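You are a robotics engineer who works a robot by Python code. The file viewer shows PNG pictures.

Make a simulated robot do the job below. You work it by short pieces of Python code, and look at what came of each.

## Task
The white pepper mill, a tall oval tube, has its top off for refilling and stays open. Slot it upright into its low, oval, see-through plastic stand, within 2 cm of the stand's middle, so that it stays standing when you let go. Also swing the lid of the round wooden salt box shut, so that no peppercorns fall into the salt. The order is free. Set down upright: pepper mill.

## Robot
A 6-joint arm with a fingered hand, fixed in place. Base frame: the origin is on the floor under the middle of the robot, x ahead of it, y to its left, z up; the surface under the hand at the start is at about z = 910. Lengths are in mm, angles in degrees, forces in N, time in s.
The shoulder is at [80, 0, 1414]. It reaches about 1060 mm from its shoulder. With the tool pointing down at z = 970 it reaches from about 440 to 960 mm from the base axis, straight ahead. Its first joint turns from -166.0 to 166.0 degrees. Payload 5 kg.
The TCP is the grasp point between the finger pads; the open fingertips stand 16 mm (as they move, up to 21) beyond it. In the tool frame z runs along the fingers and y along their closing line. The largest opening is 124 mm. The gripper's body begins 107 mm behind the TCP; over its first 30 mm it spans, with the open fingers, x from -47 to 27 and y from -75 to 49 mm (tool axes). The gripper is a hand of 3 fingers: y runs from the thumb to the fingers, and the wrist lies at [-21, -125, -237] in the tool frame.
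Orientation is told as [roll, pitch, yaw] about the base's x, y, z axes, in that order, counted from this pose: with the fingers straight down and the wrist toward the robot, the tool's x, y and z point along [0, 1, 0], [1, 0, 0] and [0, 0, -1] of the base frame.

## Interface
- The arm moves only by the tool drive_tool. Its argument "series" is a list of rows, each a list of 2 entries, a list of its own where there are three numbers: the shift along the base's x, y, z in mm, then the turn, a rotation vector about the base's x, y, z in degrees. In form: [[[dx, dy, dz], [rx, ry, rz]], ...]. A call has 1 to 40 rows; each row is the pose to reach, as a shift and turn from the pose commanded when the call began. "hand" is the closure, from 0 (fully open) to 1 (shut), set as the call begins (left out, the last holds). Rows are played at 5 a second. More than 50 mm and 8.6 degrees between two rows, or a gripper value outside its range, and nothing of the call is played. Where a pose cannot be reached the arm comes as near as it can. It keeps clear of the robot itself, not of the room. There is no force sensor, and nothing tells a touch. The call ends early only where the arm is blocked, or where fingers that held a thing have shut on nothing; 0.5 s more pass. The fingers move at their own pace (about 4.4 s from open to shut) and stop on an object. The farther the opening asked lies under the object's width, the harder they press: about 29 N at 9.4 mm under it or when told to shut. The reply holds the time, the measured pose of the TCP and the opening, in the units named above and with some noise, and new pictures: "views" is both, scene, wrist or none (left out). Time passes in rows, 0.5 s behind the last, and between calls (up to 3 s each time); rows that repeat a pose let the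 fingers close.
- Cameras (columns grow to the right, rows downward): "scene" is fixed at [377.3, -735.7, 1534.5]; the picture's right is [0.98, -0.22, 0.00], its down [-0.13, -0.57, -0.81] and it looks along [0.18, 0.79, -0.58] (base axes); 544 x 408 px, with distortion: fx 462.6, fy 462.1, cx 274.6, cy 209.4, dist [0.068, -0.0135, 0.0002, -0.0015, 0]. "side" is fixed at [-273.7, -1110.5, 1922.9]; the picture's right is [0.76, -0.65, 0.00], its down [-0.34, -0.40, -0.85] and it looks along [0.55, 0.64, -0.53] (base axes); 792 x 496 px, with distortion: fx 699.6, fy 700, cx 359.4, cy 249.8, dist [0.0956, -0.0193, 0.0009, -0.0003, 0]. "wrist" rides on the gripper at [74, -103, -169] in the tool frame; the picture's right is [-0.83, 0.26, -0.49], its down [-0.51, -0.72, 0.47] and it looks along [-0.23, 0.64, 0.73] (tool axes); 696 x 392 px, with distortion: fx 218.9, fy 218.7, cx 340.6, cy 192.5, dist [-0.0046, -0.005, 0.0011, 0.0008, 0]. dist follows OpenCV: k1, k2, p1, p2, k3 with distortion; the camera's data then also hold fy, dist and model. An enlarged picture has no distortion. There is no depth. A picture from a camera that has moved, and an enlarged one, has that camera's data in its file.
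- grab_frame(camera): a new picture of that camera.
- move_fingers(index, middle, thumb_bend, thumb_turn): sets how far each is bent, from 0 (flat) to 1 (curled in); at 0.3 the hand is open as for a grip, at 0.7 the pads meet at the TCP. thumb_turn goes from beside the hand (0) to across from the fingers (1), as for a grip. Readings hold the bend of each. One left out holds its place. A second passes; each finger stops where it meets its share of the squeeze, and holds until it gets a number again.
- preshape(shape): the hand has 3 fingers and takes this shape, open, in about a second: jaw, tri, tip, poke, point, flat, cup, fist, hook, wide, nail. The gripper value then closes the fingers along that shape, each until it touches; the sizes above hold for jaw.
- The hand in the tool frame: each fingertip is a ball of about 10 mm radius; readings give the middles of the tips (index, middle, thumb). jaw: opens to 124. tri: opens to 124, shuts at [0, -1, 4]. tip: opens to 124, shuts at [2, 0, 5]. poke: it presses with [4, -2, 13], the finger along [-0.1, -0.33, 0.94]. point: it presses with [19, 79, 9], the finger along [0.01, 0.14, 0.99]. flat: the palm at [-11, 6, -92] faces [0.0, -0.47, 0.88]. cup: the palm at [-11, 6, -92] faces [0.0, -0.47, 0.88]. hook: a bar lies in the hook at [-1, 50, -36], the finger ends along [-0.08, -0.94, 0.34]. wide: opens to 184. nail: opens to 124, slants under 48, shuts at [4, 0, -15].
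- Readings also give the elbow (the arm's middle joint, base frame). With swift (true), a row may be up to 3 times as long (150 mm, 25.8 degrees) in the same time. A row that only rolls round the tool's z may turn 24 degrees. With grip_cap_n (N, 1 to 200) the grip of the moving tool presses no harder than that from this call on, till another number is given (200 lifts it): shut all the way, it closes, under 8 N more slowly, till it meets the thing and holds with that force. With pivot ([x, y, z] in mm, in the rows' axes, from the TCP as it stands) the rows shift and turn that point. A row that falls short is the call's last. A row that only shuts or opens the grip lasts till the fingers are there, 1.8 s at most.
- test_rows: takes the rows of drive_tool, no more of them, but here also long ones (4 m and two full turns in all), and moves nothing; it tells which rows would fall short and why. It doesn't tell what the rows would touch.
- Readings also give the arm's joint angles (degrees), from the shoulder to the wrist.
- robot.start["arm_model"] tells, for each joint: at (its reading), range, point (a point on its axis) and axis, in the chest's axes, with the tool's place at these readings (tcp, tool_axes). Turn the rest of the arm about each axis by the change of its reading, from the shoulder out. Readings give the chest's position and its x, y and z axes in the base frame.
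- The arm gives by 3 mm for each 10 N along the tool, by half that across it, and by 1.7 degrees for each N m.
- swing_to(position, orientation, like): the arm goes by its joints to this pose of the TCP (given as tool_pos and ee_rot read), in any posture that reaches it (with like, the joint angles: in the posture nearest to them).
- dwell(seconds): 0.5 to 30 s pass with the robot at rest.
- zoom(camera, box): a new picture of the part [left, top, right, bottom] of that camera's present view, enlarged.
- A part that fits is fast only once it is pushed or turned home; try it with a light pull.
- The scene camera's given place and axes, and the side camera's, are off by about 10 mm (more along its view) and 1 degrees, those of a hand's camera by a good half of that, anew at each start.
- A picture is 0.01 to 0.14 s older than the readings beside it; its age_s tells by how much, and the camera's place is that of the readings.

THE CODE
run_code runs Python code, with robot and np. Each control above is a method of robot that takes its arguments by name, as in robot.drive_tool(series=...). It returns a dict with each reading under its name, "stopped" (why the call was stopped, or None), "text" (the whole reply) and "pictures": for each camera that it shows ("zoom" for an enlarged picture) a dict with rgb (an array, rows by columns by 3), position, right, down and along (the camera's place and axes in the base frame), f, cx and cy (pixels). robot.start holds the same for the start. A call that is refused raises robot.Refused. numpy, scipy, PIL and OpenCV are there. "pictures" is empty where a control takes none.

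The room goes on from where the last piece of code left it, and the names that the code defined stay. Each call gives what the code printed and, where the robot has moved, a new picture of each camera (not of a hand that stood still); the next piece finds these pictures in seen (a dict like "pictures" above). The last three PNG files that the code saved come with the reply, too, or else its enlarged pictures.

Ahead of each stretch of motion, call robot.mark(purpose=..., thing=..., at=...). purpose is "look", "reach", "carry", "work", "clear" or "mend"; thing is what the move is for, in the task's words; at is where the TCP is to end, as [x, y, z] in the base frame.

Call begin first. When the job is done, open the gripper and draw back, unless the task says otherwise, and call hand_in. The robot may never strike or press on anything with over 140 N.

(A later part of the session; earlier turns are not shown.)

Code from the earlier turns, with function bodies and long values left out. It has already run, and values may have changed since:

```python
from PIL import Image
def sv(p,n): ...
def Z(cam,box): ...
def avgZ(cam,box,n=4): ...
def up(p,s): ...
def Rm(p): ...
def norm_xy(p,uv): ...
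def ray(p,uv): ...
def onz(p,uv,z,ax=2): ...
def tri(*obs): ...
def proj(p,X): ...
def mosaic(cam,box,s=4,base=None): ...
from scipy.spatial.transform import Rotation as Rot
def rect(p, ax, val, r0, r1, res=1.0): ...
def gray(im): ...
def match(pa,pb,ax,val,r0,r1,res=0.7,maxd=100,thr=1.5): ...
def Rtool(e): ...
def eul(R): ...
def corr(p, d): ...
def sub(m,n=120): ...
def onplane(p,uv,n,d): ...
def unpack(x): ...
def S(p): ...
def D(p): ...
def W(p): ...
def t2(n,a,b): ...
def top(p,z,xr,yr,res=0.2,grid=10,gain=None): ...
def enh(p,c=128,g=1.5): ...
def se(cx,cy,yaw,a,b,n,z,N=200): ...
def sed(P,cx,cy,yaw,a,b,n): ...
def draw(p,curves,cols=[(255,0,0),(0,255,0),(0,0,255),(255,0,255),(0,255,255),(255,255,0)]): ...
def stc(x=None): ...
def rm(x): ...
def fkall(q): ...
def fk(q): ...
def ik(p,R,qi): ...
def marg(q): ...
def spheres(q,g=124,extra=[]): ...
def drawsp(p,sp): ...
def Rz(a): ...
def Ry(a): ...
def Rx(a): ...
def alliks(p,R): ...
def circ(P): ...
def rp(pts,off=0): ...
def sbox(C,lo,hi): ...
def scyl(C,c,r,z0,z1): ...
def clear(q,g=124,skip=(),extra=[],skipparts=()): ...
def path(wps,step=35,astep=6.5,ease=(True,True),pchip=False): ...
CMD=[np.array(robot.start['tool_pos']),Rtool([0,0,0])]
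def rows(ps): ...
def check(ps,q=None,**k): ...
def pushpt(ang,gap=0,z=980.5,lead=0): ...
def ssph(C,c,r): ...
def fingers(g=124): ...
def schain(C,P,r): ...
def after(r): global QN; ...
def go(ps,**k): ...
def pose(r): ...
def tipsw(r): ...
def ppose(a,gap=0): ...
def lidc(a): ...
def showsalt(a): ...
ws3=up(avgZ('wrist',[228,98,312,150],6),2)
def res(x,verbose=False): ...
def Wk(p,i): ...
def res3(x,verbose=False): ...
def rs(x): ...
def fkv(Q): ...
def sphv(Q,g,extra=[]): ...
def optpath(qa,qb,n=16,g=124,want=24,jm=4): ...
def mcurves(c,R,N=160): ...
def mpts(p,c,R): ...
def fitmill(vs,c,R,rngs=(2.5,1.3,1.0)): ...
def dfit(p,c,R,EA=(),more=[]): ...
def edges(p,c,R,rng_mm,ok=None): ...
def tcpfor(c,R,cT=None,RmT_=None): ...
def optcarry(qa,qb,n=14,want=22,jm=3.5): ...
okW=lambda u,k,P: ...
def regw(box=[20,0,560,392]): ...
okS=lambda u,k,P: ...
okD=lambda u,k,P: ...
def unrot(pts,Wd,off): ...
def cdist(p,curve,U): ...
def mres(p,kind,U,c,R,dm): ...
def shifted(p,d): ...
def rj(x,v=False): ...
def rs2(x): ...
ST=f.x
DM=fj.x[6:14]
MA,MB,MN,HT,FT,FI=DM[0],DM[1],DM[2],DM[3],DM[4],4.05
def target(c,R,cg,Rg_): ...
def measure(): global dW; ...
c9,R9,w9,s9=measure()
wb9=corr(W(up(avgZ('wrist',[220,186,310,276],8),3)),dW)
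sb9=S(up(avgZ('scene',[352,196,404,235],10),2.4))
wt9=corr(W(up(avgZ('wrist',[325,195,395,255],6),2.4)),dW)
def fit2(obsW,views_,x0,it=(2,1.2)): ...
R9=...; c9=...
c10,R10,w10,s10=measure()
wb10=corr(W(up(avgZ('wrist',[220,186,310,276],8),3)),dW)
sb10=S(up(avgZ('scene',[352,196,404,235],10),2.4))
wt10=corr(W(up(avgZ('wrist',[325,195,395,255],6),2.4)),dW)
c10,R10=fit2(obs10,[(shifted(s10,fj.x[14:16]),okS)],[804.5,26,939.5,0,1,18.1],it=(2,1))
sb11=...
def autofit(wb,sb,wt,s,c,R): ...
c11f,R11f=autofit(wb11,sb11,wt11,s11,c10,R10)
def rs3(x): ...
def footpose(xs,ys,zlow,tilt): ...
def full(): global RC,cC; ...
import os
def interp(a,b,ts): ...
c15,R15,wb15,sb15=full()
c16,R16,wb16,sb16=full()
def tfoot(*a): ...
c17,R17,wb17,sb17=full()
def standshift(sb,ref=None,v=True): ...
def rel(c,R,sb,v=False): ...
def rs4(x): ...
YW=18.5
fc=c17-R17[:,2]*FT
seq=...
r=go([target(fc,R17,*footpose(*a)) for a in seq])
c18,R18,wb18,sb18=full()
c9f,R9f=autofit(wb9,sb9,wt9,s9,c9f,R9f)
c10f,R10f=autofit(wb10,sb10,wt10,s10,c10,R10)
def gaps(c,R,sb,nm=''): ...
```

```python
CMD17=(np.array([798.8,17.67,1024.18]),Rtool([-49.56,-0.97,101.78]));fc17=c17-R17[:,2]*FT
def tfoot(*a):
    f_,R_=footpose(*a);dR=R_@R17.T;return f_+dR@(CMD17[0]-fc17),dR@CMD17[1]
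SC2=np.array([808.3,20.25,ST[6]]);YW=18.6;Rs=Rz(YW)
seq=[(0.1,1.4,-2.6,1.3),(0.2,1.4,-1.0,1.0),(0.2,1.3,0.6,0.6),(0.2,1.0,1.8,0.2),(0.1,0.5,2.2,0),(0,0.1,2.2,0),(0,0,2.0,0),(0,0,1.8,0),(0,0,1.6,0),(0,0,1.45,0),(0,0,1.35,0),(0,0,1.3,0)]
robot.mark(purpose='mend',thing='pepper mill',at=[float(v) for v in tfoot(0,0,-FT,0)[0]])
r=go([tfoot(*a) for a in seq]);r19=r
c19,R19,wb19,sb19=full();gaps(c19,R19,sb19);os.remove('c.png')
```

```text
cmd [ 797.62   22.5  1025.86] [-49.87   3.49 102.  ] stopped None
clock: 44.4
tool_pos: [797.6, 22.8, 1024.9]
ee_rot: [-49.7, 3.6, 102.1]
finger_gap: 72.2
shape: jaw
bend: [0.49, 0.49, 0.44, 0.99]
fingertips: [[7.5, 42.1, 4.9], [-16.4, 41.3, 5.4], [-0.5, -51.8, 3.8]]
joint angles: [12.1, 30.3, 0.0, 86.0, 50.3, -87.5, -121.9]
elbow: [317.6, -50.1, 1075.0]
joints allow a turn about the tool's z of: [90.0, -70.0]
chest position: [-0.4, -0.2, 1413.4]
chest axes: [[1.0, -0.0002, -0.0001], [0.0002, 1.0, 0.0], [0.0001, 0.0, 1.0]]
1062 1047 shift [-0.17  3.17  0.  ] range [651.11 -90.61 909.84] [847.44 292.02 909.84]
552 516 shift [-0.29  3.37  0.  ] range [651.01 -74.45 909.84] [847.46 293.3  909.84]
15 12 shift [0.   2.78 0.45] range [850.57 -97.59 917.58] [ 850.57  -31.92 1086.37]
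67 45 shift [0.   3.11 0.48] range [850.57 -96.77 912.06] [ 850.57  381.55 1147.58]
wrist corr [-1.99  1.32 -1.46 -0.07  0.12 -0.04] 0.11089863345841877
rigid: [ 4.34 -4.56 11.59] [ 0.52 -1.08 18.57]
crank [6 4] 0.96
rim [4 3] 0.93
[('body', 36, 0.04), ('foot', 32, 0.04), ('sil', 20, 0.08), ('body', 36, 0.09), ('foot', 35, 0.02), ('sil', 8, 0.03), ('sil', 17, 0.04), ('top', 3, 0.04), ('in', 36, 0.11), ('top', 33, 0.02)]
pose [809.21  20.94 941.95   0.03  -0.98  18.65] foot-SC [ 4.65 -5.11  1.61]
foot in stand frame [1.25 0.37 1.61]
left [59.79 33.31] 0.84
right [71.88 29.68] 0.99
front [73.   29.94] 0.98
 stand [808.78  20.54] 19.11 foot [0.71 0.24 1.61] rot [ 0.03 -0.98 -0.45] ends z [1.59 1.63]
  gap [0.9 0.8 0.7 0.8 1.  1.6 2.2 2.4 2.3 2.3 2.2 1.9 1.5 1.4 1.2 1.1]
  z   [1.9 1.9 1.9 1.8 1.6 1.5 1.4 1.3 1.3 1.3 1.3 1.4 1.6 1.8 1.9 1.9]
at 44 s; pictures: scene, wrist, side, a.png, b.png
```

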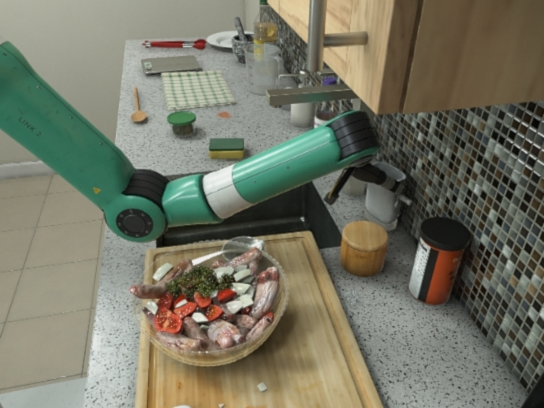

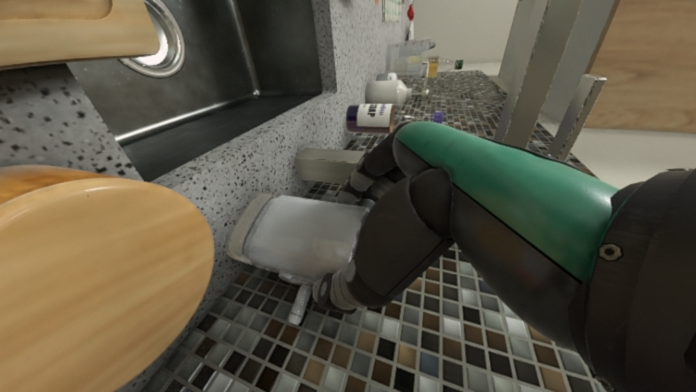

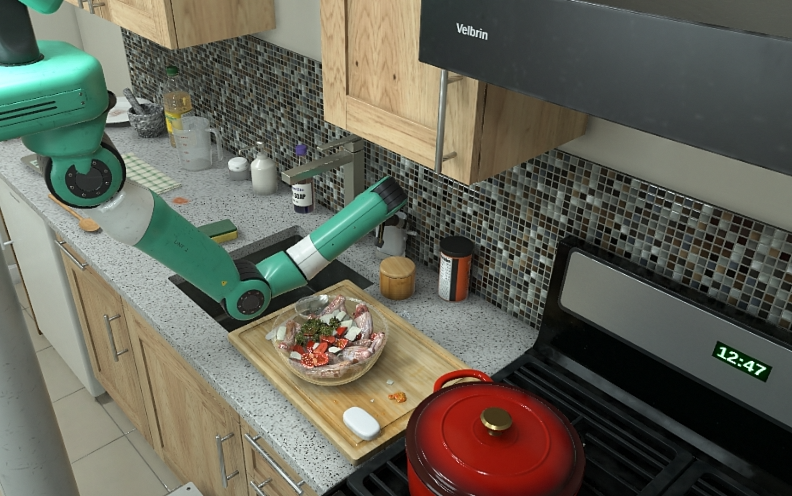

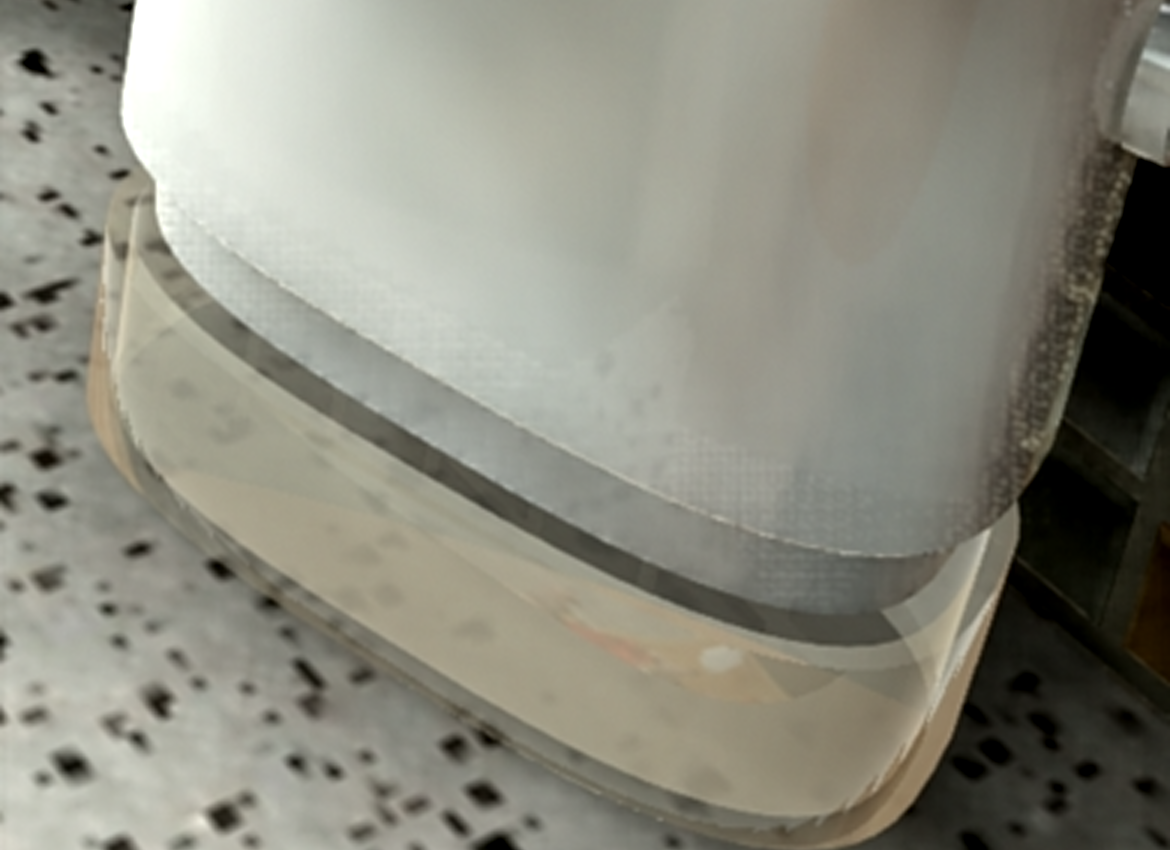

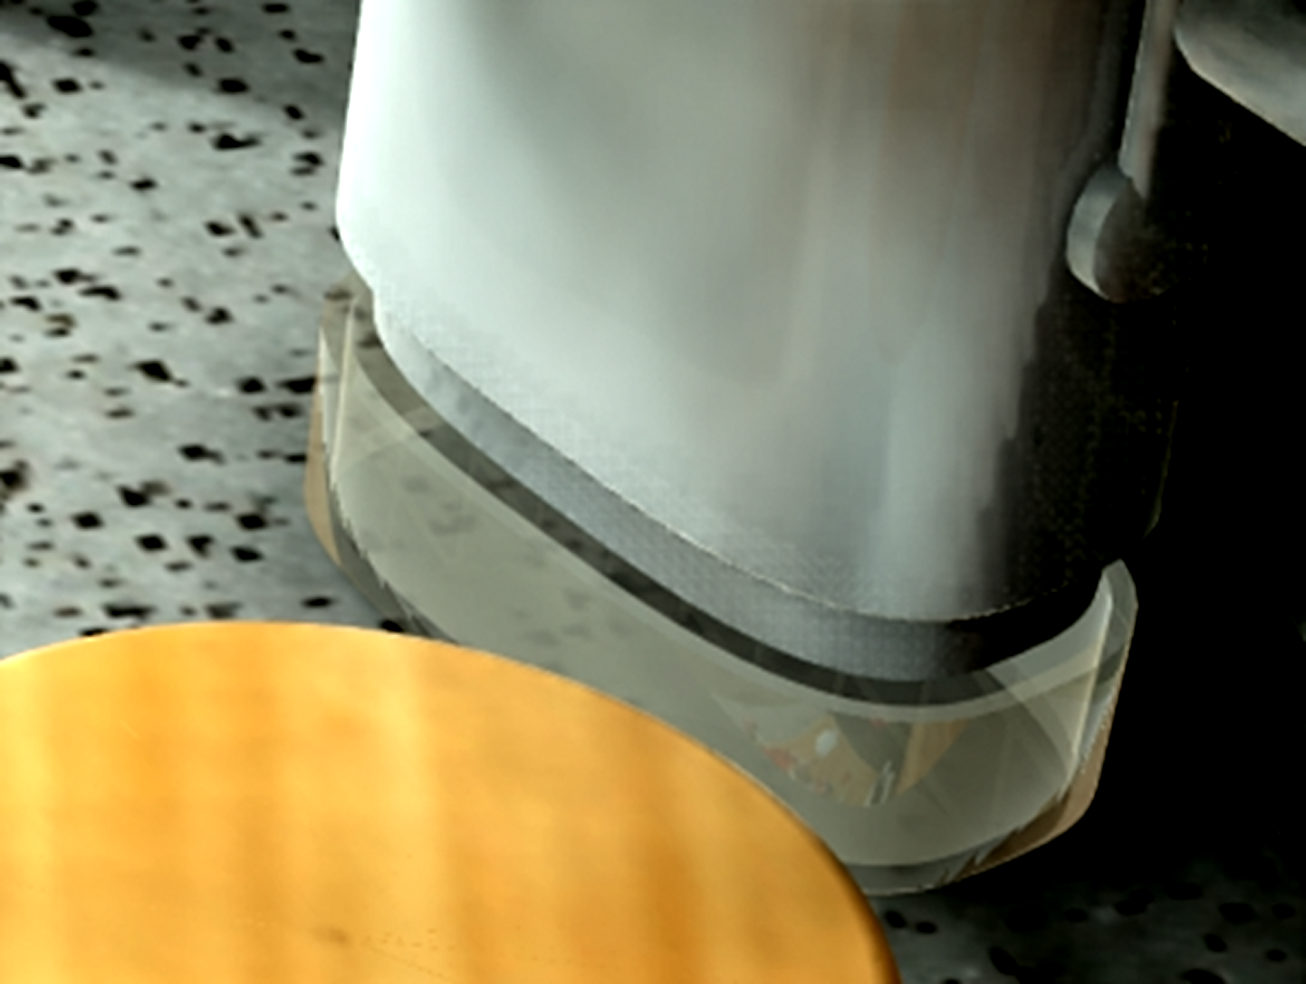

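```python
SC2,YW=standshift(sb19,v=False);Rs=Rz(YW)
def ftr(c,R,seq):
    fc=c-R[:,2]*FT;return [(CMD[0]+SC2+Rs@np.array(a,float)-fc,CMD[1]) for a in seq]
r=go(ftr(c19,R19,[(0.4,0.2,1.4),(0.15,0.15,1.1),(0.1,0.15,0.7),(0.1,0.15,0.2),(0.1,0.15,-0.4),(0.1,0.15,-1.0),(0.1,0.15,-1.4)]));r20=r
c20,R20,wb20,sb20=full();gaps(c20,R20,sb20);os.remove('c.png')
```

```text
cmd [ 797.08   22.21 1022.85] [-49.87   3.49 102.  ] stopped None
clock: 46.0
tool_pos: [797.6, 23.5, 1023.2]
ee_rot: [-49.7, 3.6, 102.1]
finger_gap: 72.2
shape: jaw
bend: [0.49, 0.49, 0.44, 1.0]
fingertips: [[7.5, 42.1, 4.9], [-16.4, 41.3, 5.4], [-0.8, -51.7, 3.8]]
joint angles: [12.1, 30.1, 0.0, 85.9, 50.3, -87.3, -122.2]
elbow: [317.0, -51.0, 1075.3]
joints allow a turn about the tool's z of: [90.0, -70.0]
chest position: [-0.5, -0.2, 1413.4]
chest axes: [[1.0, -0.0002, 0.0001], [0.0002, 1.0, 0.0], [-0.0001, 0.0, 1.0]]
1020 1007 shift [-0.87  2.14  0.  ] range [651.11 -74.31 909.84] [847.12 293.03 909.84]
545 514 shift [-0.83  1.81  0.  ] range [651.01 -74.45 909.84] [847.38 297.23 909.84]
21 17 shift [ 0.    2.88 -0.46] range [850.57 -97.26 917.58] [ 850.57  -31.92 1086.37]
72 51 shift [ 0.    3.09 -0.21] range [850.57 -96.77 912.47] [ 850.57  392.93 1150.38]
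wrist corr [-0.93  2.44 -1.66  0.08  0.07  0.02] 0.11157786004138187
rigid: [ 4.19 -5.86  9.74] [ 0.01 -1.02 18.66]
crank [5 2] 0.98
rim [6 3] 0.86
[('body', 36, 0.06), ('foot', 32, 0.13), ('sil', 20, 0.08), ('body', 38, 0.15), ('foot', 34, 0.15), ('sil', 8, 0.02), ('sil', 17, 0.05), ('top', 3, 0.06), ('in', 35, 0.06), ('top', 32, 0.05)]
pose [807.93  20.09 940.13  -0.1   -0.12  18.1 ] foot-SC [ 3.23 -6.03 -0.21]
foot in stand frame [-0.93 -0.16 -0.21]
left [58.2  33.72] 0.85
right [71.88 30.6 ] 0.97
front [73.35 31.2 ] 0.97
 stand [808.69  20.43] 19.12 foot [-0.81 -0.09 -0.21] rot [-0.1  -0.12 -1.02] ends z [-0.15 -0.27]
  gap [2.4 2.2 2.  1.8 1.4 1.3 1.2 1.1 0.8 0.5 0.5 0.7 1.2 1.8 2.6 2.7]
  z   [-0.2 -0.2 -0.2 -0.2 -0.3 -0.3 -0.3 -0.3 -0.3 -0.2 -0.2 -0.2 -0.1 -0.1 -0.1 -0.1]
at 46 s; pictures: scene, wrist, side, a.png, b.png
```

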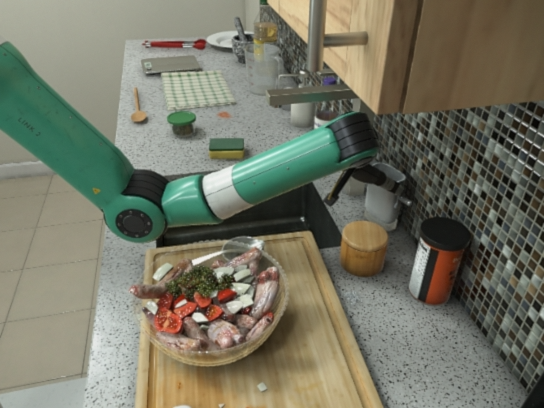

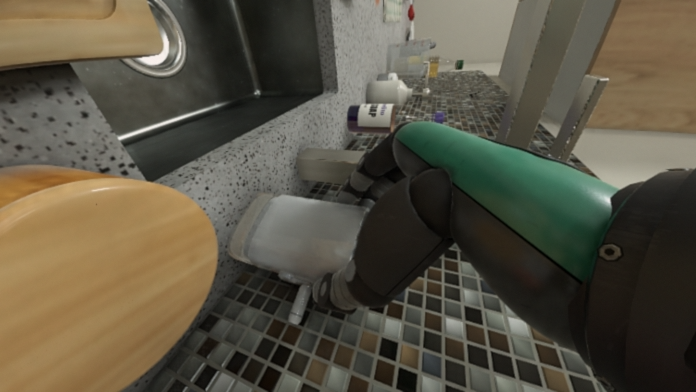

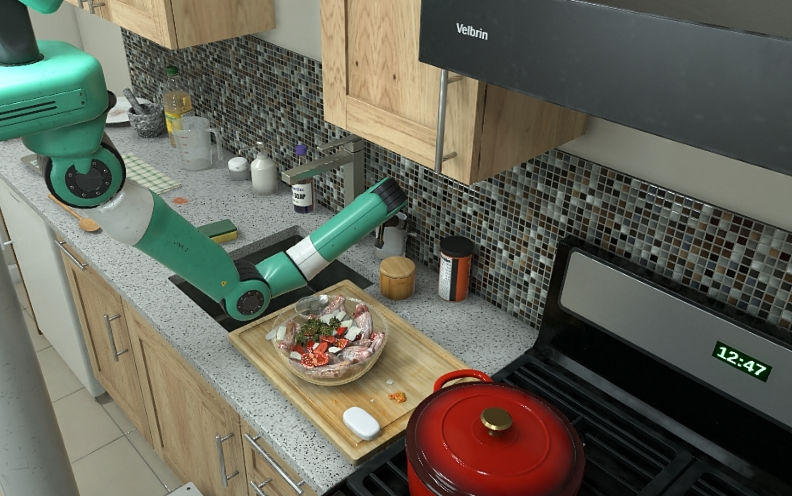

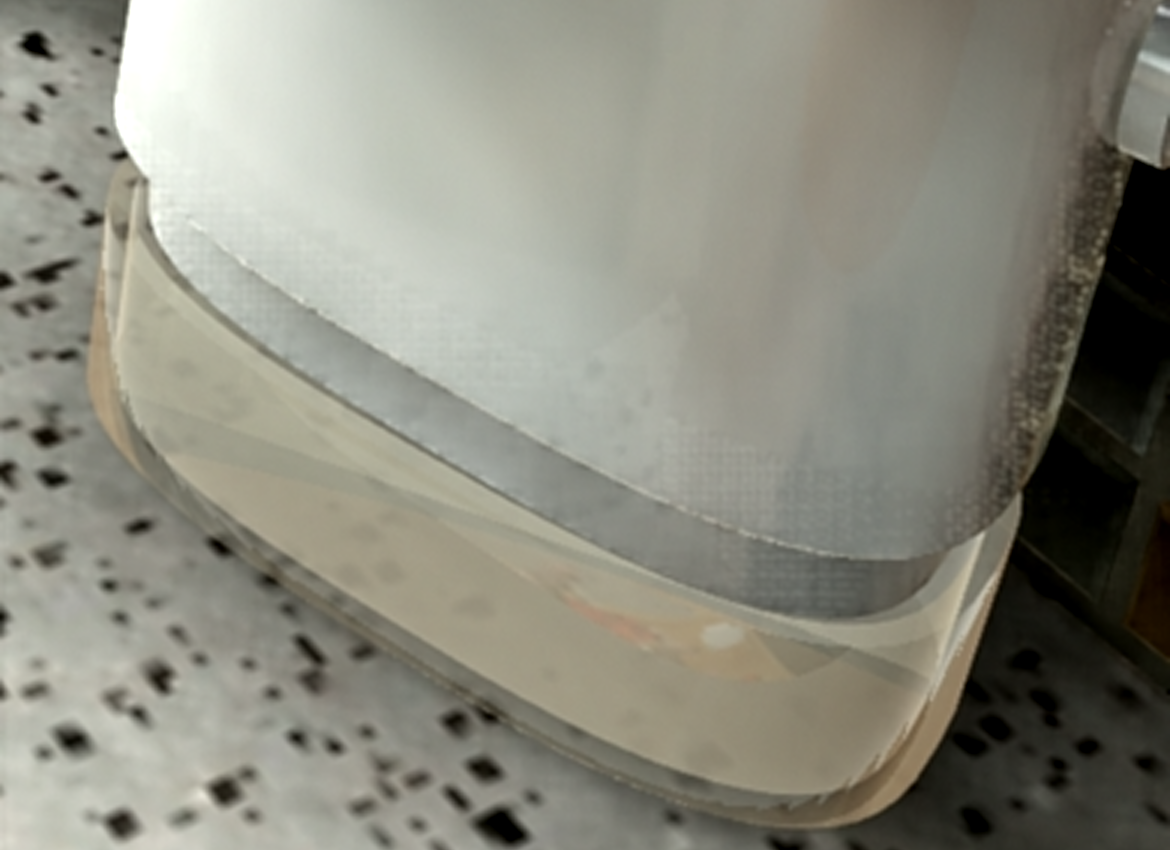

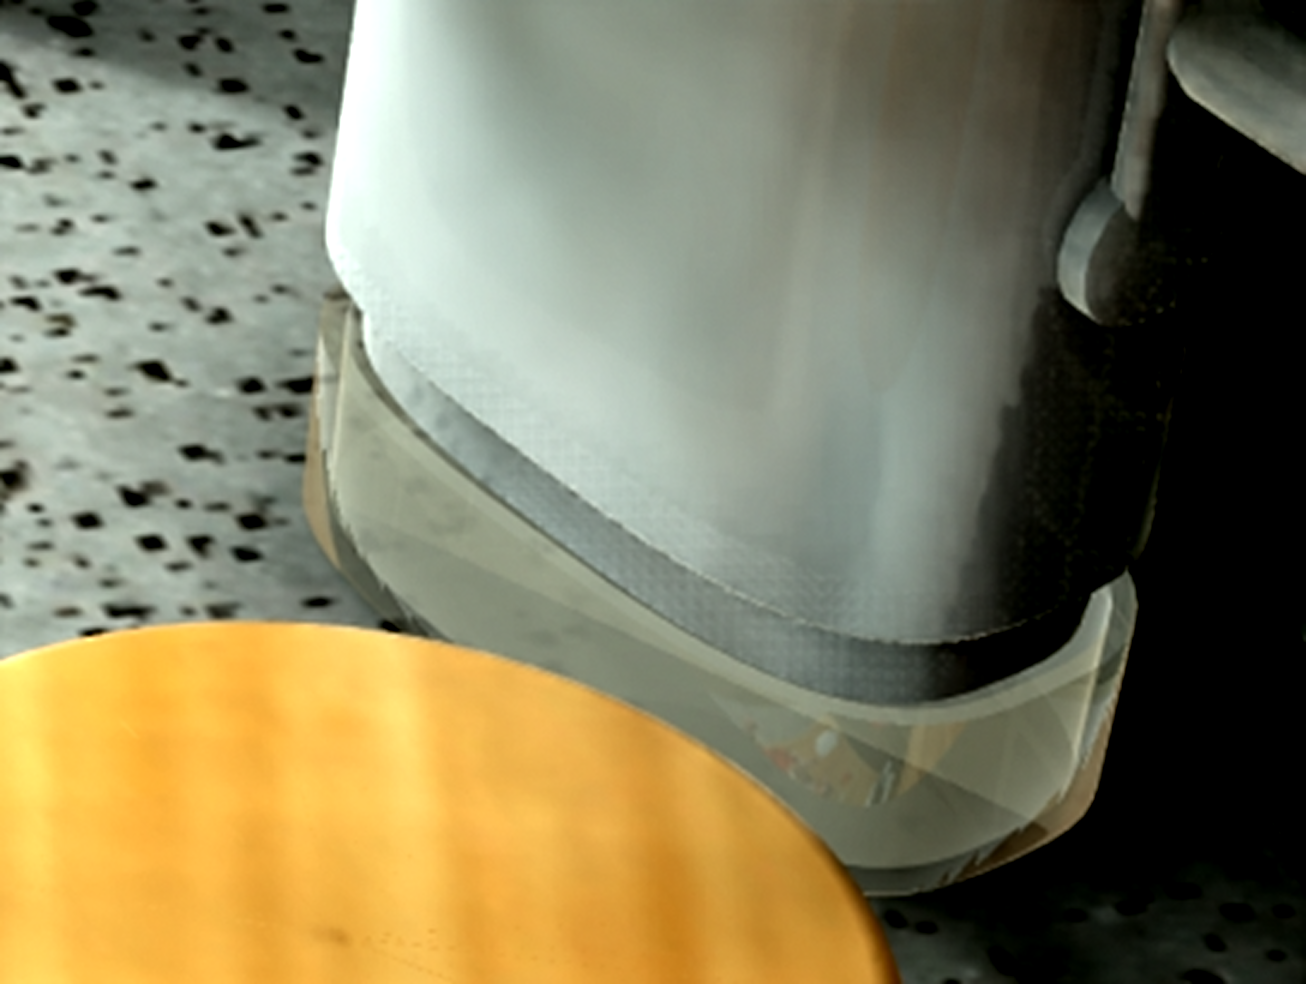

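```python
SC2,YW=standshift(sb20,v=False);Rs=Rz(YW)
def nudge(c,R,d,rot=(0,0,0),n=5):
    fc=c-R[:,2]*FT;o=[]
    for t in np.linspace(0,1,n+1)[1:]:
        dR=Rot.from_rotvec(Rs@np.array(rot,float)*t,degrees=True).as_matrix();o.append((fc+Rs@np.array(d,float)*t+dR@(CMD[0]-fc),dR@CMD[1]))
    return o
r=go(nudge(c20,R20,(0.9,0.15,-0.3),(0,0,1.0),5));r21=r
c21,R21,wb21,sb21=full();gaps(c21,R21,sb21);os.remove('c.png')
```

```text
cmd [ 797.84   22.46 1022.55] [-49.87   3.49 103.  ] stopped None
clock: 47.2
tool_pos: [796.8, 22.4, 1022.8]
ee_rot: [-49.8, 3.6, 102.9]
finger_gap: 72.2
shape: jaw
bend: [0.49, 0.49, 0.44, 1.0]
fingertips: [[7.5, 42.1, 4.9], [-16.4, 41.3, 5.4], [-0.8, -51.7, 3.8]]
joint angles: [12.3, 30.5, 0.0, 85.1, 50.8, -87.8, -123.0]
elbow: [321.9, -52.6, 1074.2]
joints allow a turn about the tool's z of: [100.0, -60.0]
chest position: [-0.6, -0.2, 1413.4]
chest axes: [[1.0, -0.0002, 0.0001], [0.0002, 1.0, 0.0], [-0.0001, 0.0, 1.0]]
1020 1005 shift [-0.6   0.08  0.  ] range [ 651.11 -100.78  909.84] [847.12 298.13 909.84]
556 535 shift [-1.32 -0.18  0.  ] range [651.01 -74.45 909.84] [847.38 298.02 909.84]
22 19 shift [0.   0.94 0.78] range [850.57 -97.59 912.12] [850.57 -26.38 981.53]
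75 58 shift [ 0.    1.57 -0.06] range [850.57 -96.77 912.18] [ 850.57  374.82 1159.35]
wrist corr [-0.67 -1.02 -0.17 -0.35  0.1   0.12] 0.1088691260614496
rigid: [ 3.6  -5.76  9.18] [-0.1  -0.15 18.56]
crank [7 4] 0.97
rim [7 3] 0.85
[('body', 36, 0.04), ('foot', 32, 0.1), ('sil', 20, 0.09), ('body', 37, 0.08), ('foot', 33, 0.14), ('sil', 8, 0.02), ('sil', 17, 0.05), ('top', 4, 0.09), ('in', 34, 0.09), ('top', 33, 0.04)]
pose [807.98  20.06 940.    -0.13   0.1   18.78] foot-SC [ 3.25 -6.07 -0.34]
foot in stand frame [-0.81 -0.14 -0.34]
left [57.17 36.39] 0.85
right [72.87 31.68] 0.99
front [71.2  34.08] 0.97
 stand [808.47  20.13] 19.22 foot [-0.5   0.07 -0.34] rot [-0.13  0.1  -0.45] ends z [-0.25 -0.42]
  gap [2.1 2.  1.9 1.6 1.2 1.2 1.2 1.2 1.1 1.  1.  1.2 1.3 1.8 2.2 2.3]
  z   [-0.4 -0.4 -0.4 -0.4 -0.4 -0.4 -0.4 -0.3 -0.3 -0.3 -0.2 -0.2 -0.3 -0.3 -0.3 -0.3]
at 47 s; pictures: scene, wrist, side, a.png, b.png
```

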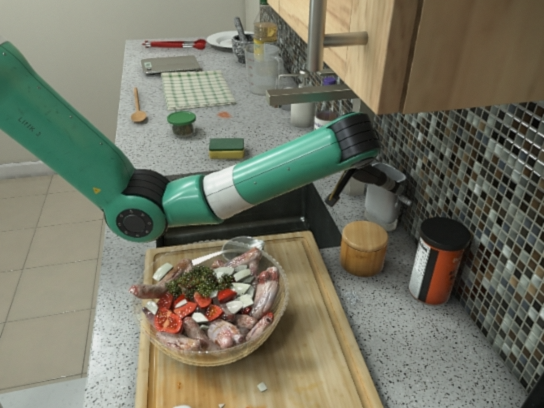

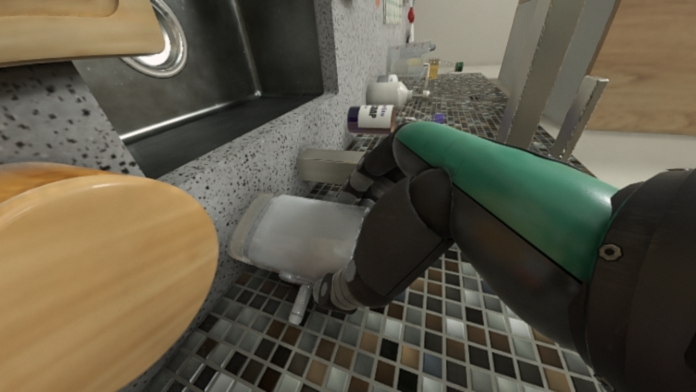

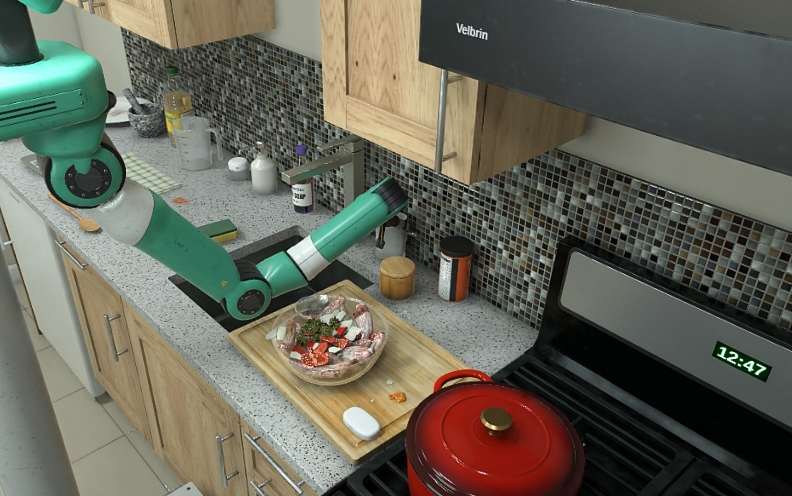

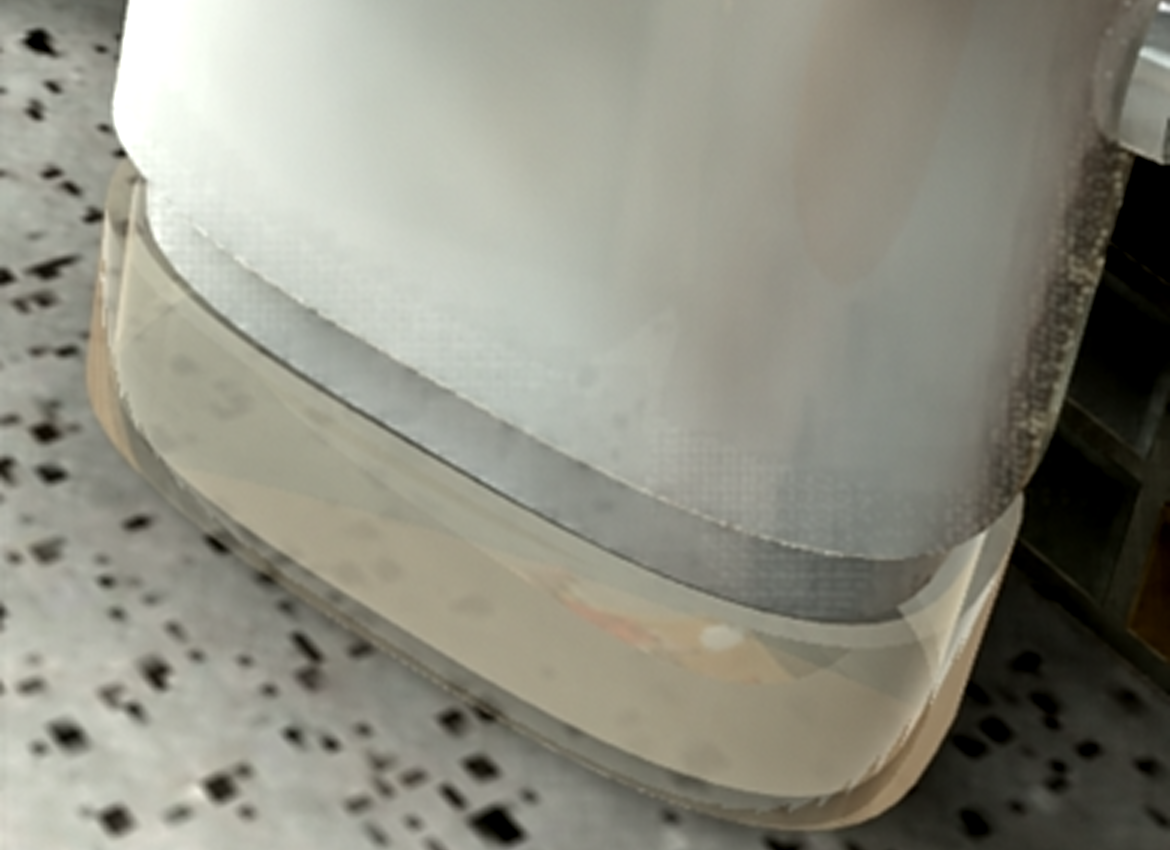

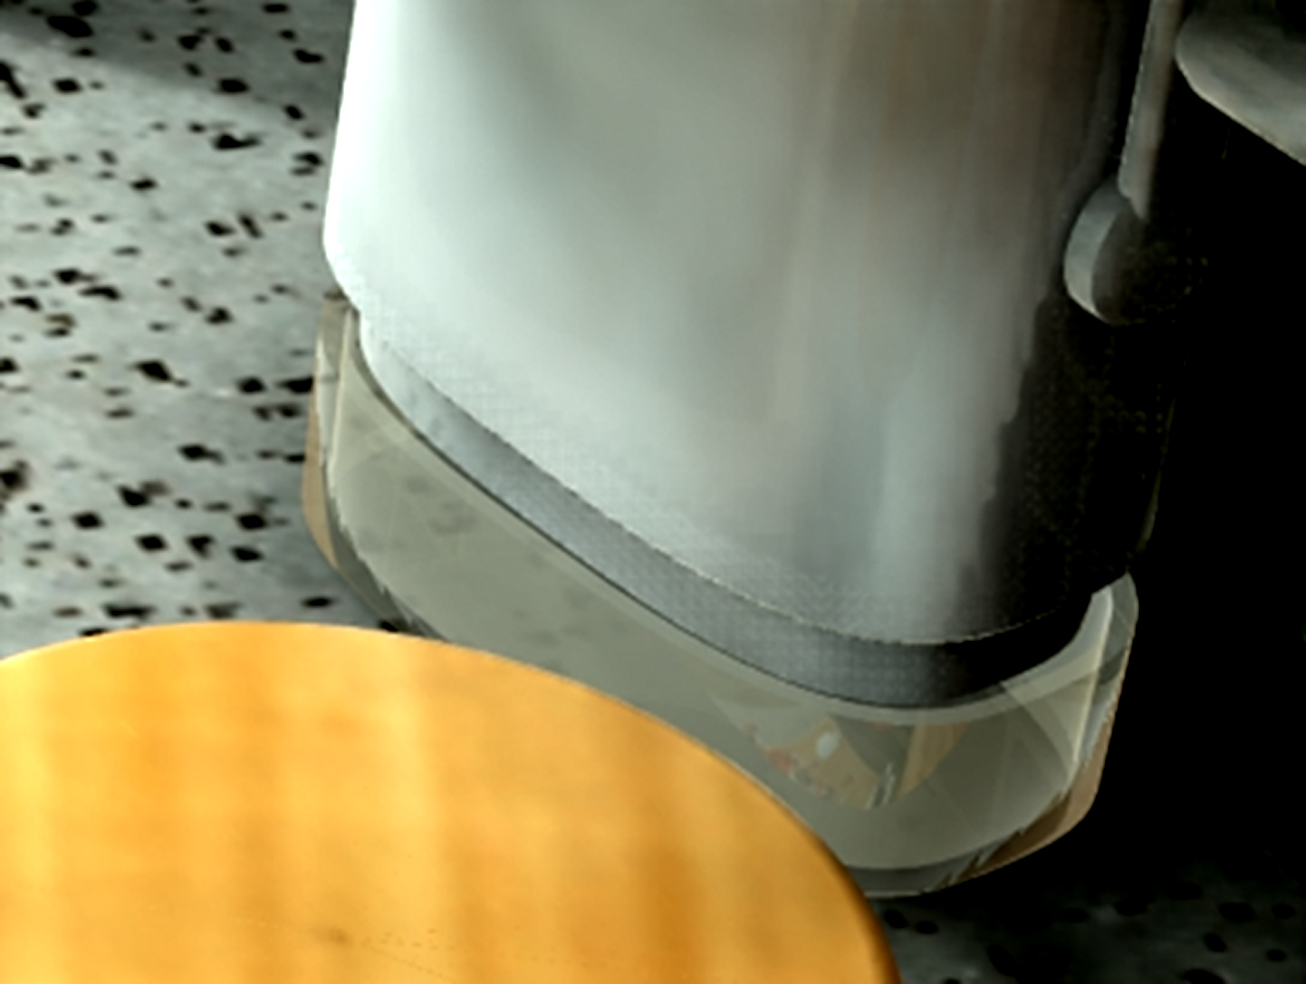

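```python
r=go(nudge(c21,R21,(1.3,0,-0.2),(0,-0.2,0.2),5));r22=r
c22,R22,wb22,sb22=full();gaps(c22,R22,sb22);os.remove('c.png')
```

```text
cmd [ 798.76   22.75 1022.32] [-50.07   3.47 103.19] stopped None
clock: 48.3
tool_pos: [796.7, 22.2, 1022.8]
ee_rot: [-49.8, 3.6, 103.0]
finger_gap: 72.2
shape: jaw
bend: [0.49, 0.49, 0.44, 1.0]
fingertips: [[7.5, 42.1, 4.9], [-16.4, 41.3, 5.4], [-0.8, -51.7, 3.8]]
joint angles: [12.3, 30.6, 0.0, 85.1, 50.8, -87.8, -123.1]
elbow: [318.1, -55.7, 1077.5]
joints allow a turn about the tool's z of: [100.0, -60.0]
chest position: [-0.6, -0.2, 1413.4]
chest axes: [[1.0, -0.0002, 0.0001], [0.0002, 1.0, 0.0], [-0.0001, 0.0, 1.0]]
1067 1055 shift [-0.46  0.32  0.  ] range [ 651.11 -100.78  909.84] [847.44 298.13 909.84]
584 558 shift [-0.56  0.02  0.  ] range [653.76 -69.5  909.84] [847.38 298.02 909.84]
24 21 shift [0.   0.77 0.1 ] range [850.57 -97.26 917.58] [ 850.57  -26.38 1086.37]
75 50 shift [0.   0.87 0.16] range [850.57 -96.77 917.6 ] [ 850.57  392.93 1150.86]
wrist corr [-0.91  0.53 -0.17 -0.01  0.15 -0.01] 0.11122035435073485
rigid: [ 3.64 -5.99  9.54] [-0.13  0.1  19.24]
crank [6 3] 0.97
rim [7 4] 0.81
[('body', 36, 0.04), ('foot', 32, 0.13), ('sil', 19, 0.09), ('body', 39, 0.07), ('foot', 34, 0.17), ('sil', 8, 0.03), ('sil', 17, 0.05), ('top', 4, 0.05), ('in', 33, 0.09), ('top', 32, 0.04)]
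pose [808.12  20.04 939.91  -0.18   0.33  19.13] foot-SC [ 3.35 -6.12 -0.43]
foot in stand frame [-0.73 -0.21 -0.43]
left [57.24 36.41] 0.84
right [74.14 31.41] 0.99
front [71.71 33.86] 0.97
 stand [808.52  20.14] 19.28 foot [-0.47  0.01 -0.43] rot [-0.18  0.33 -0.15] ends z [-0.32 -0.54]
  gap [2.1 2.1 2.  1.6 1.3 1.2 1.2 1.2 1.2 1.1 1.1 1.2 1.3 1.7 2.1 2.1]
  z   [-0.5 -0.6 -0.6 -0.6 -0.5 -0.5 -0.4 -0.4 -0.3 -0.3 -0.3 -0.3 -0.3 -0.4 -0.4 -0.5]
at 48 s; pictures: scene, wrist, side, a.png, b.png
```

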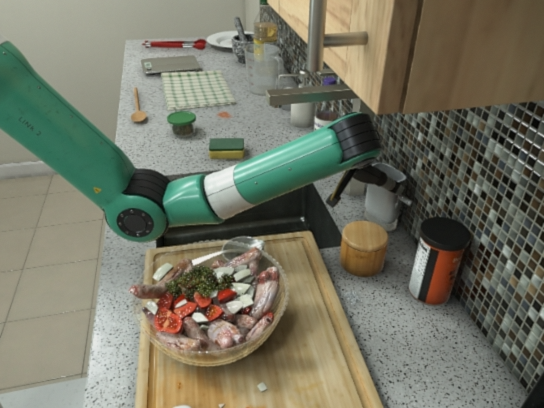

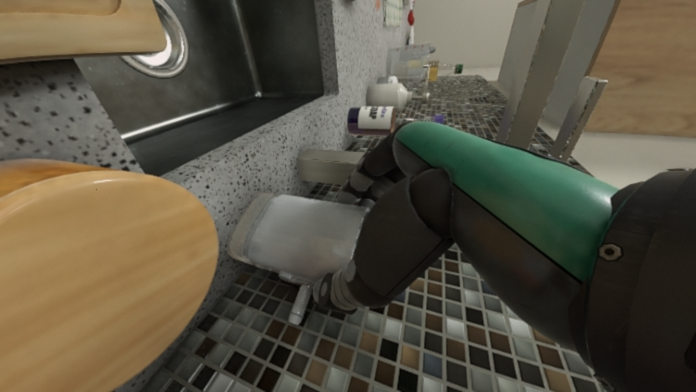

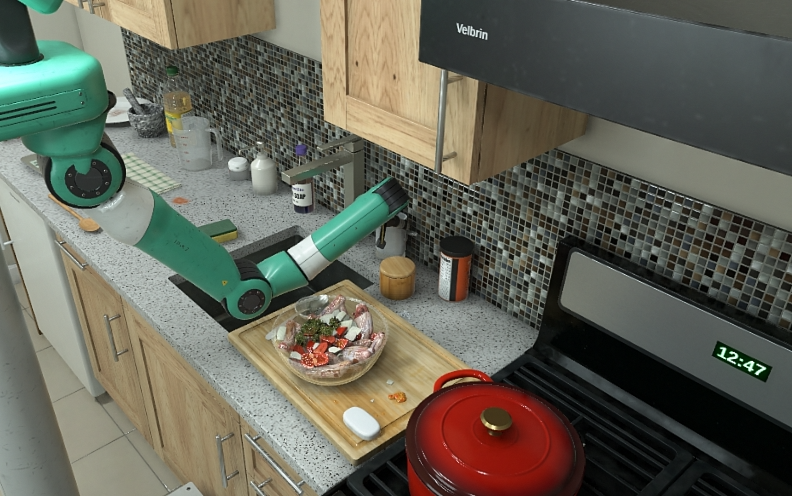

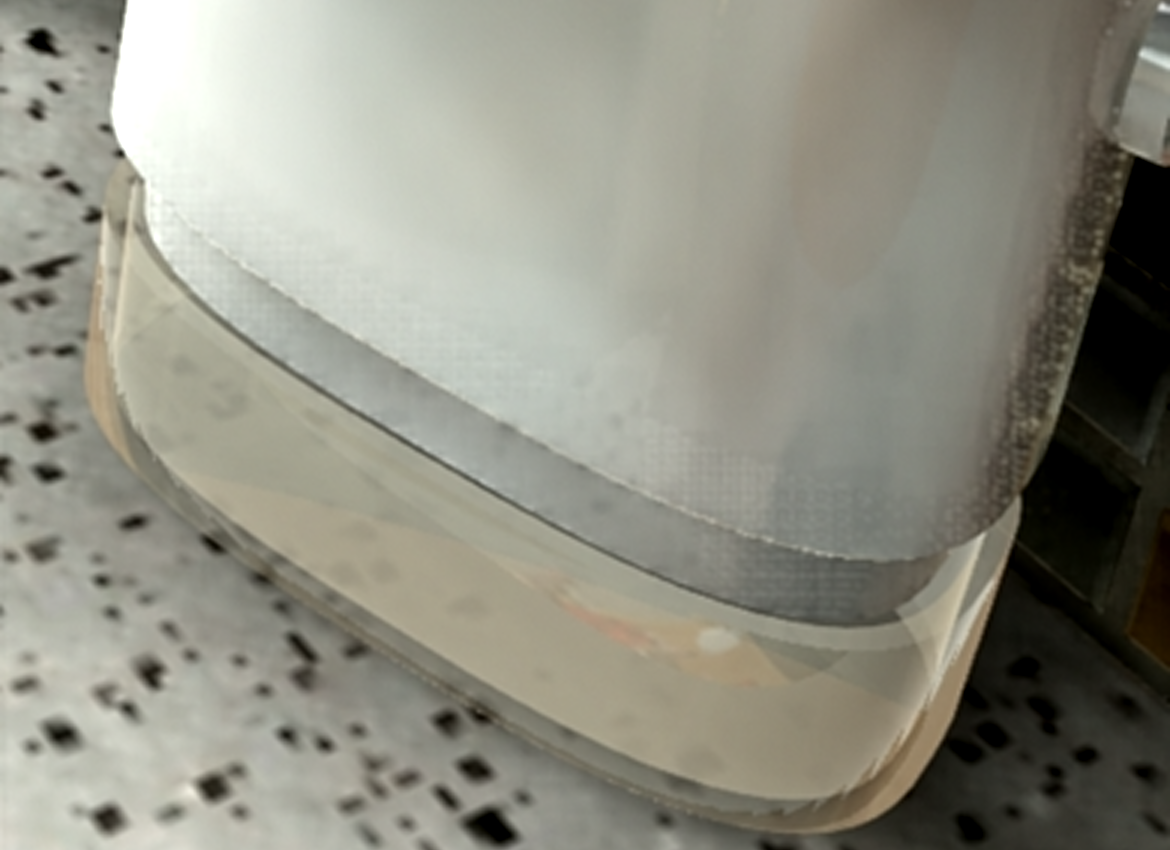

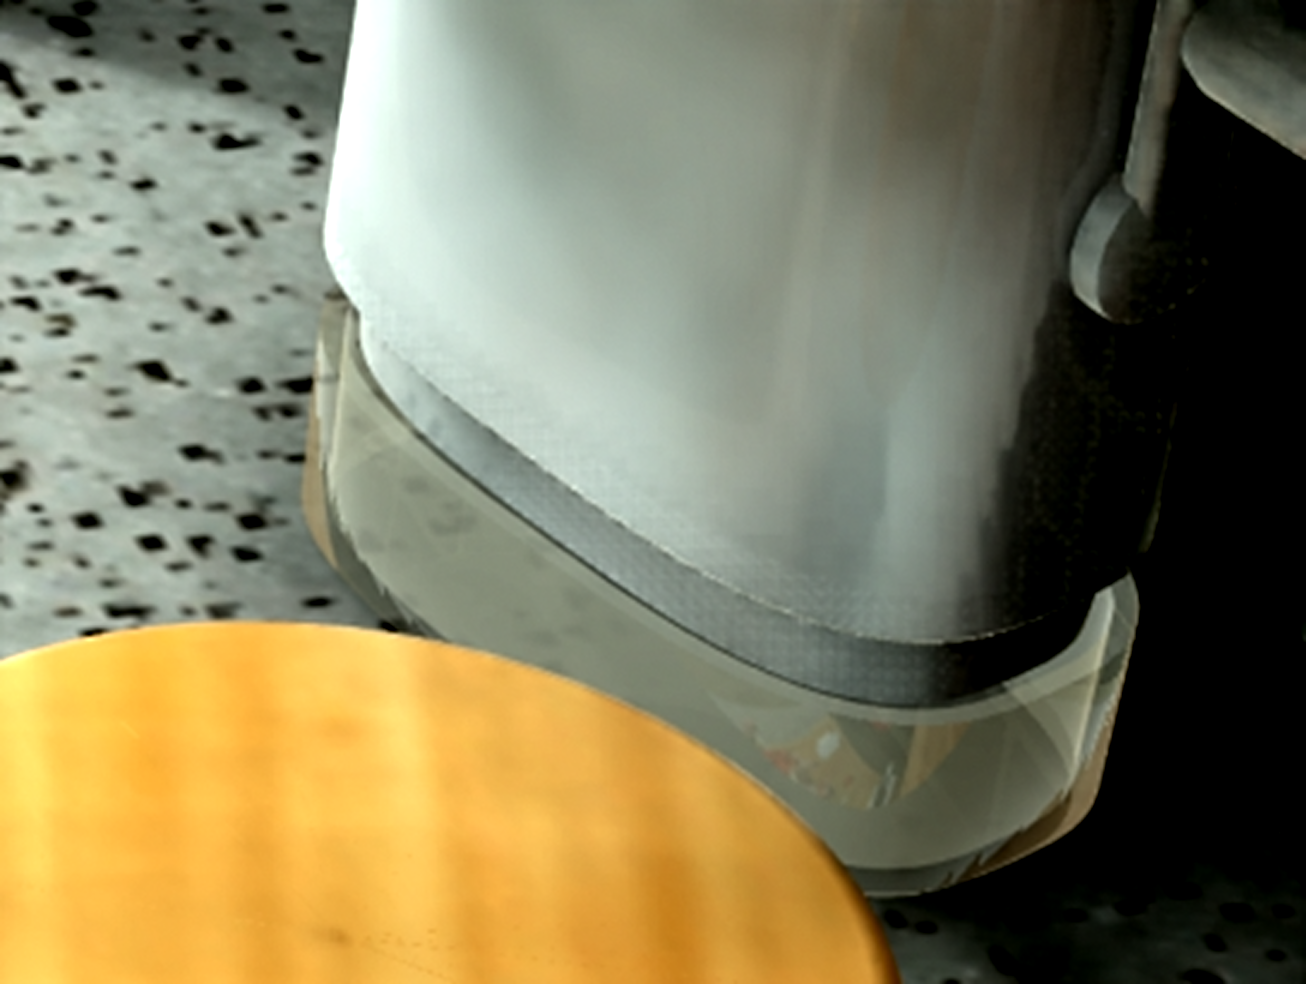

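```python
r=go(nudge(c22,R22,(1.5,0,0),(0,-0.6,0),5));r23=r
c23,R23,wb23,sb23=full();gaps(c23,R23,sb23);os.remove('c.png');os.remove('a.png')
```

```text
cmd [ 799.26   22.92 1022.23] [-50.67   3.41 103.15] stopped None
clock: 49.4
tool_pos: [799.1, 22.8, 1022.2]
ee_rot: [-50.3, 3.5, 103.0]
finger_gap: 71.9
shape: jaw
bend: [0.49, 0.49, 0.44, 1.0]
fingertips: [[7.5, 42.1, 4.9], [-16.4, 41.3, 5.4], [-0.8, -51.7, 3.8]]
joint angles: [12.4, 30.3, 0.0, 85.1, 51.2, -87.3, -123.6]
elbow: [317.2, -52.0, 1075.0]
joints allow a turn about the tool's z of: [90.0, -60.0]
chest position: [-0.6, -0.2, 1413.4]
chest axes: [[1.0, -0.0002, 0.0001], [0.0002, 1.0, 0.0], [-0.0001, 0.0, 1.0]]
1019 1008 shift [-0.56  1.32  0.  ] range [651.11 -74.31 909.84] [847.12 293.03 909.84]
554 531 shift [-0.54  1.43  0.  ] range [653.76 -74.45 909.84] [847.38 296.97 909.84]
26 17 shift [ 0.    1.52 -0.3 ] range [850.57 -97.59 912.12] [ 850.57  -26.87 1089.95]
76 53 shift [0.   1.49 0.14] range [850.57 -96.77 912.08] [ 850.57  359.99 1150.38]
wrist corr [-0.7   1.05 -0.41 -0.    0.04 -0.04] 0.10540278702990236
rigid: [ 4.99 -6.04  9.65] [-0.19 -0.32 19.11]
crank [3 0] 0.97
rim [9 5] 0.65
[('body', 36, 0.03), ('foot', 32, 0.14), ('sil', 20, 0.08), ('body', 38, 0.08), ('foot', 34, 0.16), ('sil', 8, 0.03), ('sil', 17, 0.06), ('top', 3, 0.06), ('in', 35, 0.07), ('top', 33, 0.04)]
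pose [808.46  19.85 940.02   0.01   0.41  19.12] foot-SC [ 3.67 -6.28 -0.32]
foot in stand frame [-0.48 -0.47 -0.32]
left [59.86 37.29] 0.86
right [76.18 32.23] 0.99
front [74.82 33.92] 0.97
 stand [808.7  20. ] 19.32 foot [-0.35 -0.06 -0.32] rot [ 0.01  0.41 -0.2 ] ends z [-0.33 -0.31]
  gap [2.  1.9 1.9 1.6 1.3 1.3 1.4 1.4 1.3 1.2 1.2 1.2 1.2 1.6 1.9 2. ]
  z   [-0.5 -0.4 -0.4 -0.4 -0.3 -0.2 -0.2 -0.2 -0.2 -0.2 -0.2 -0.3 -0.3 -0.4 -0.4 -0.5]
at 49 s; pictures: scene, wrist, side, b.png
```

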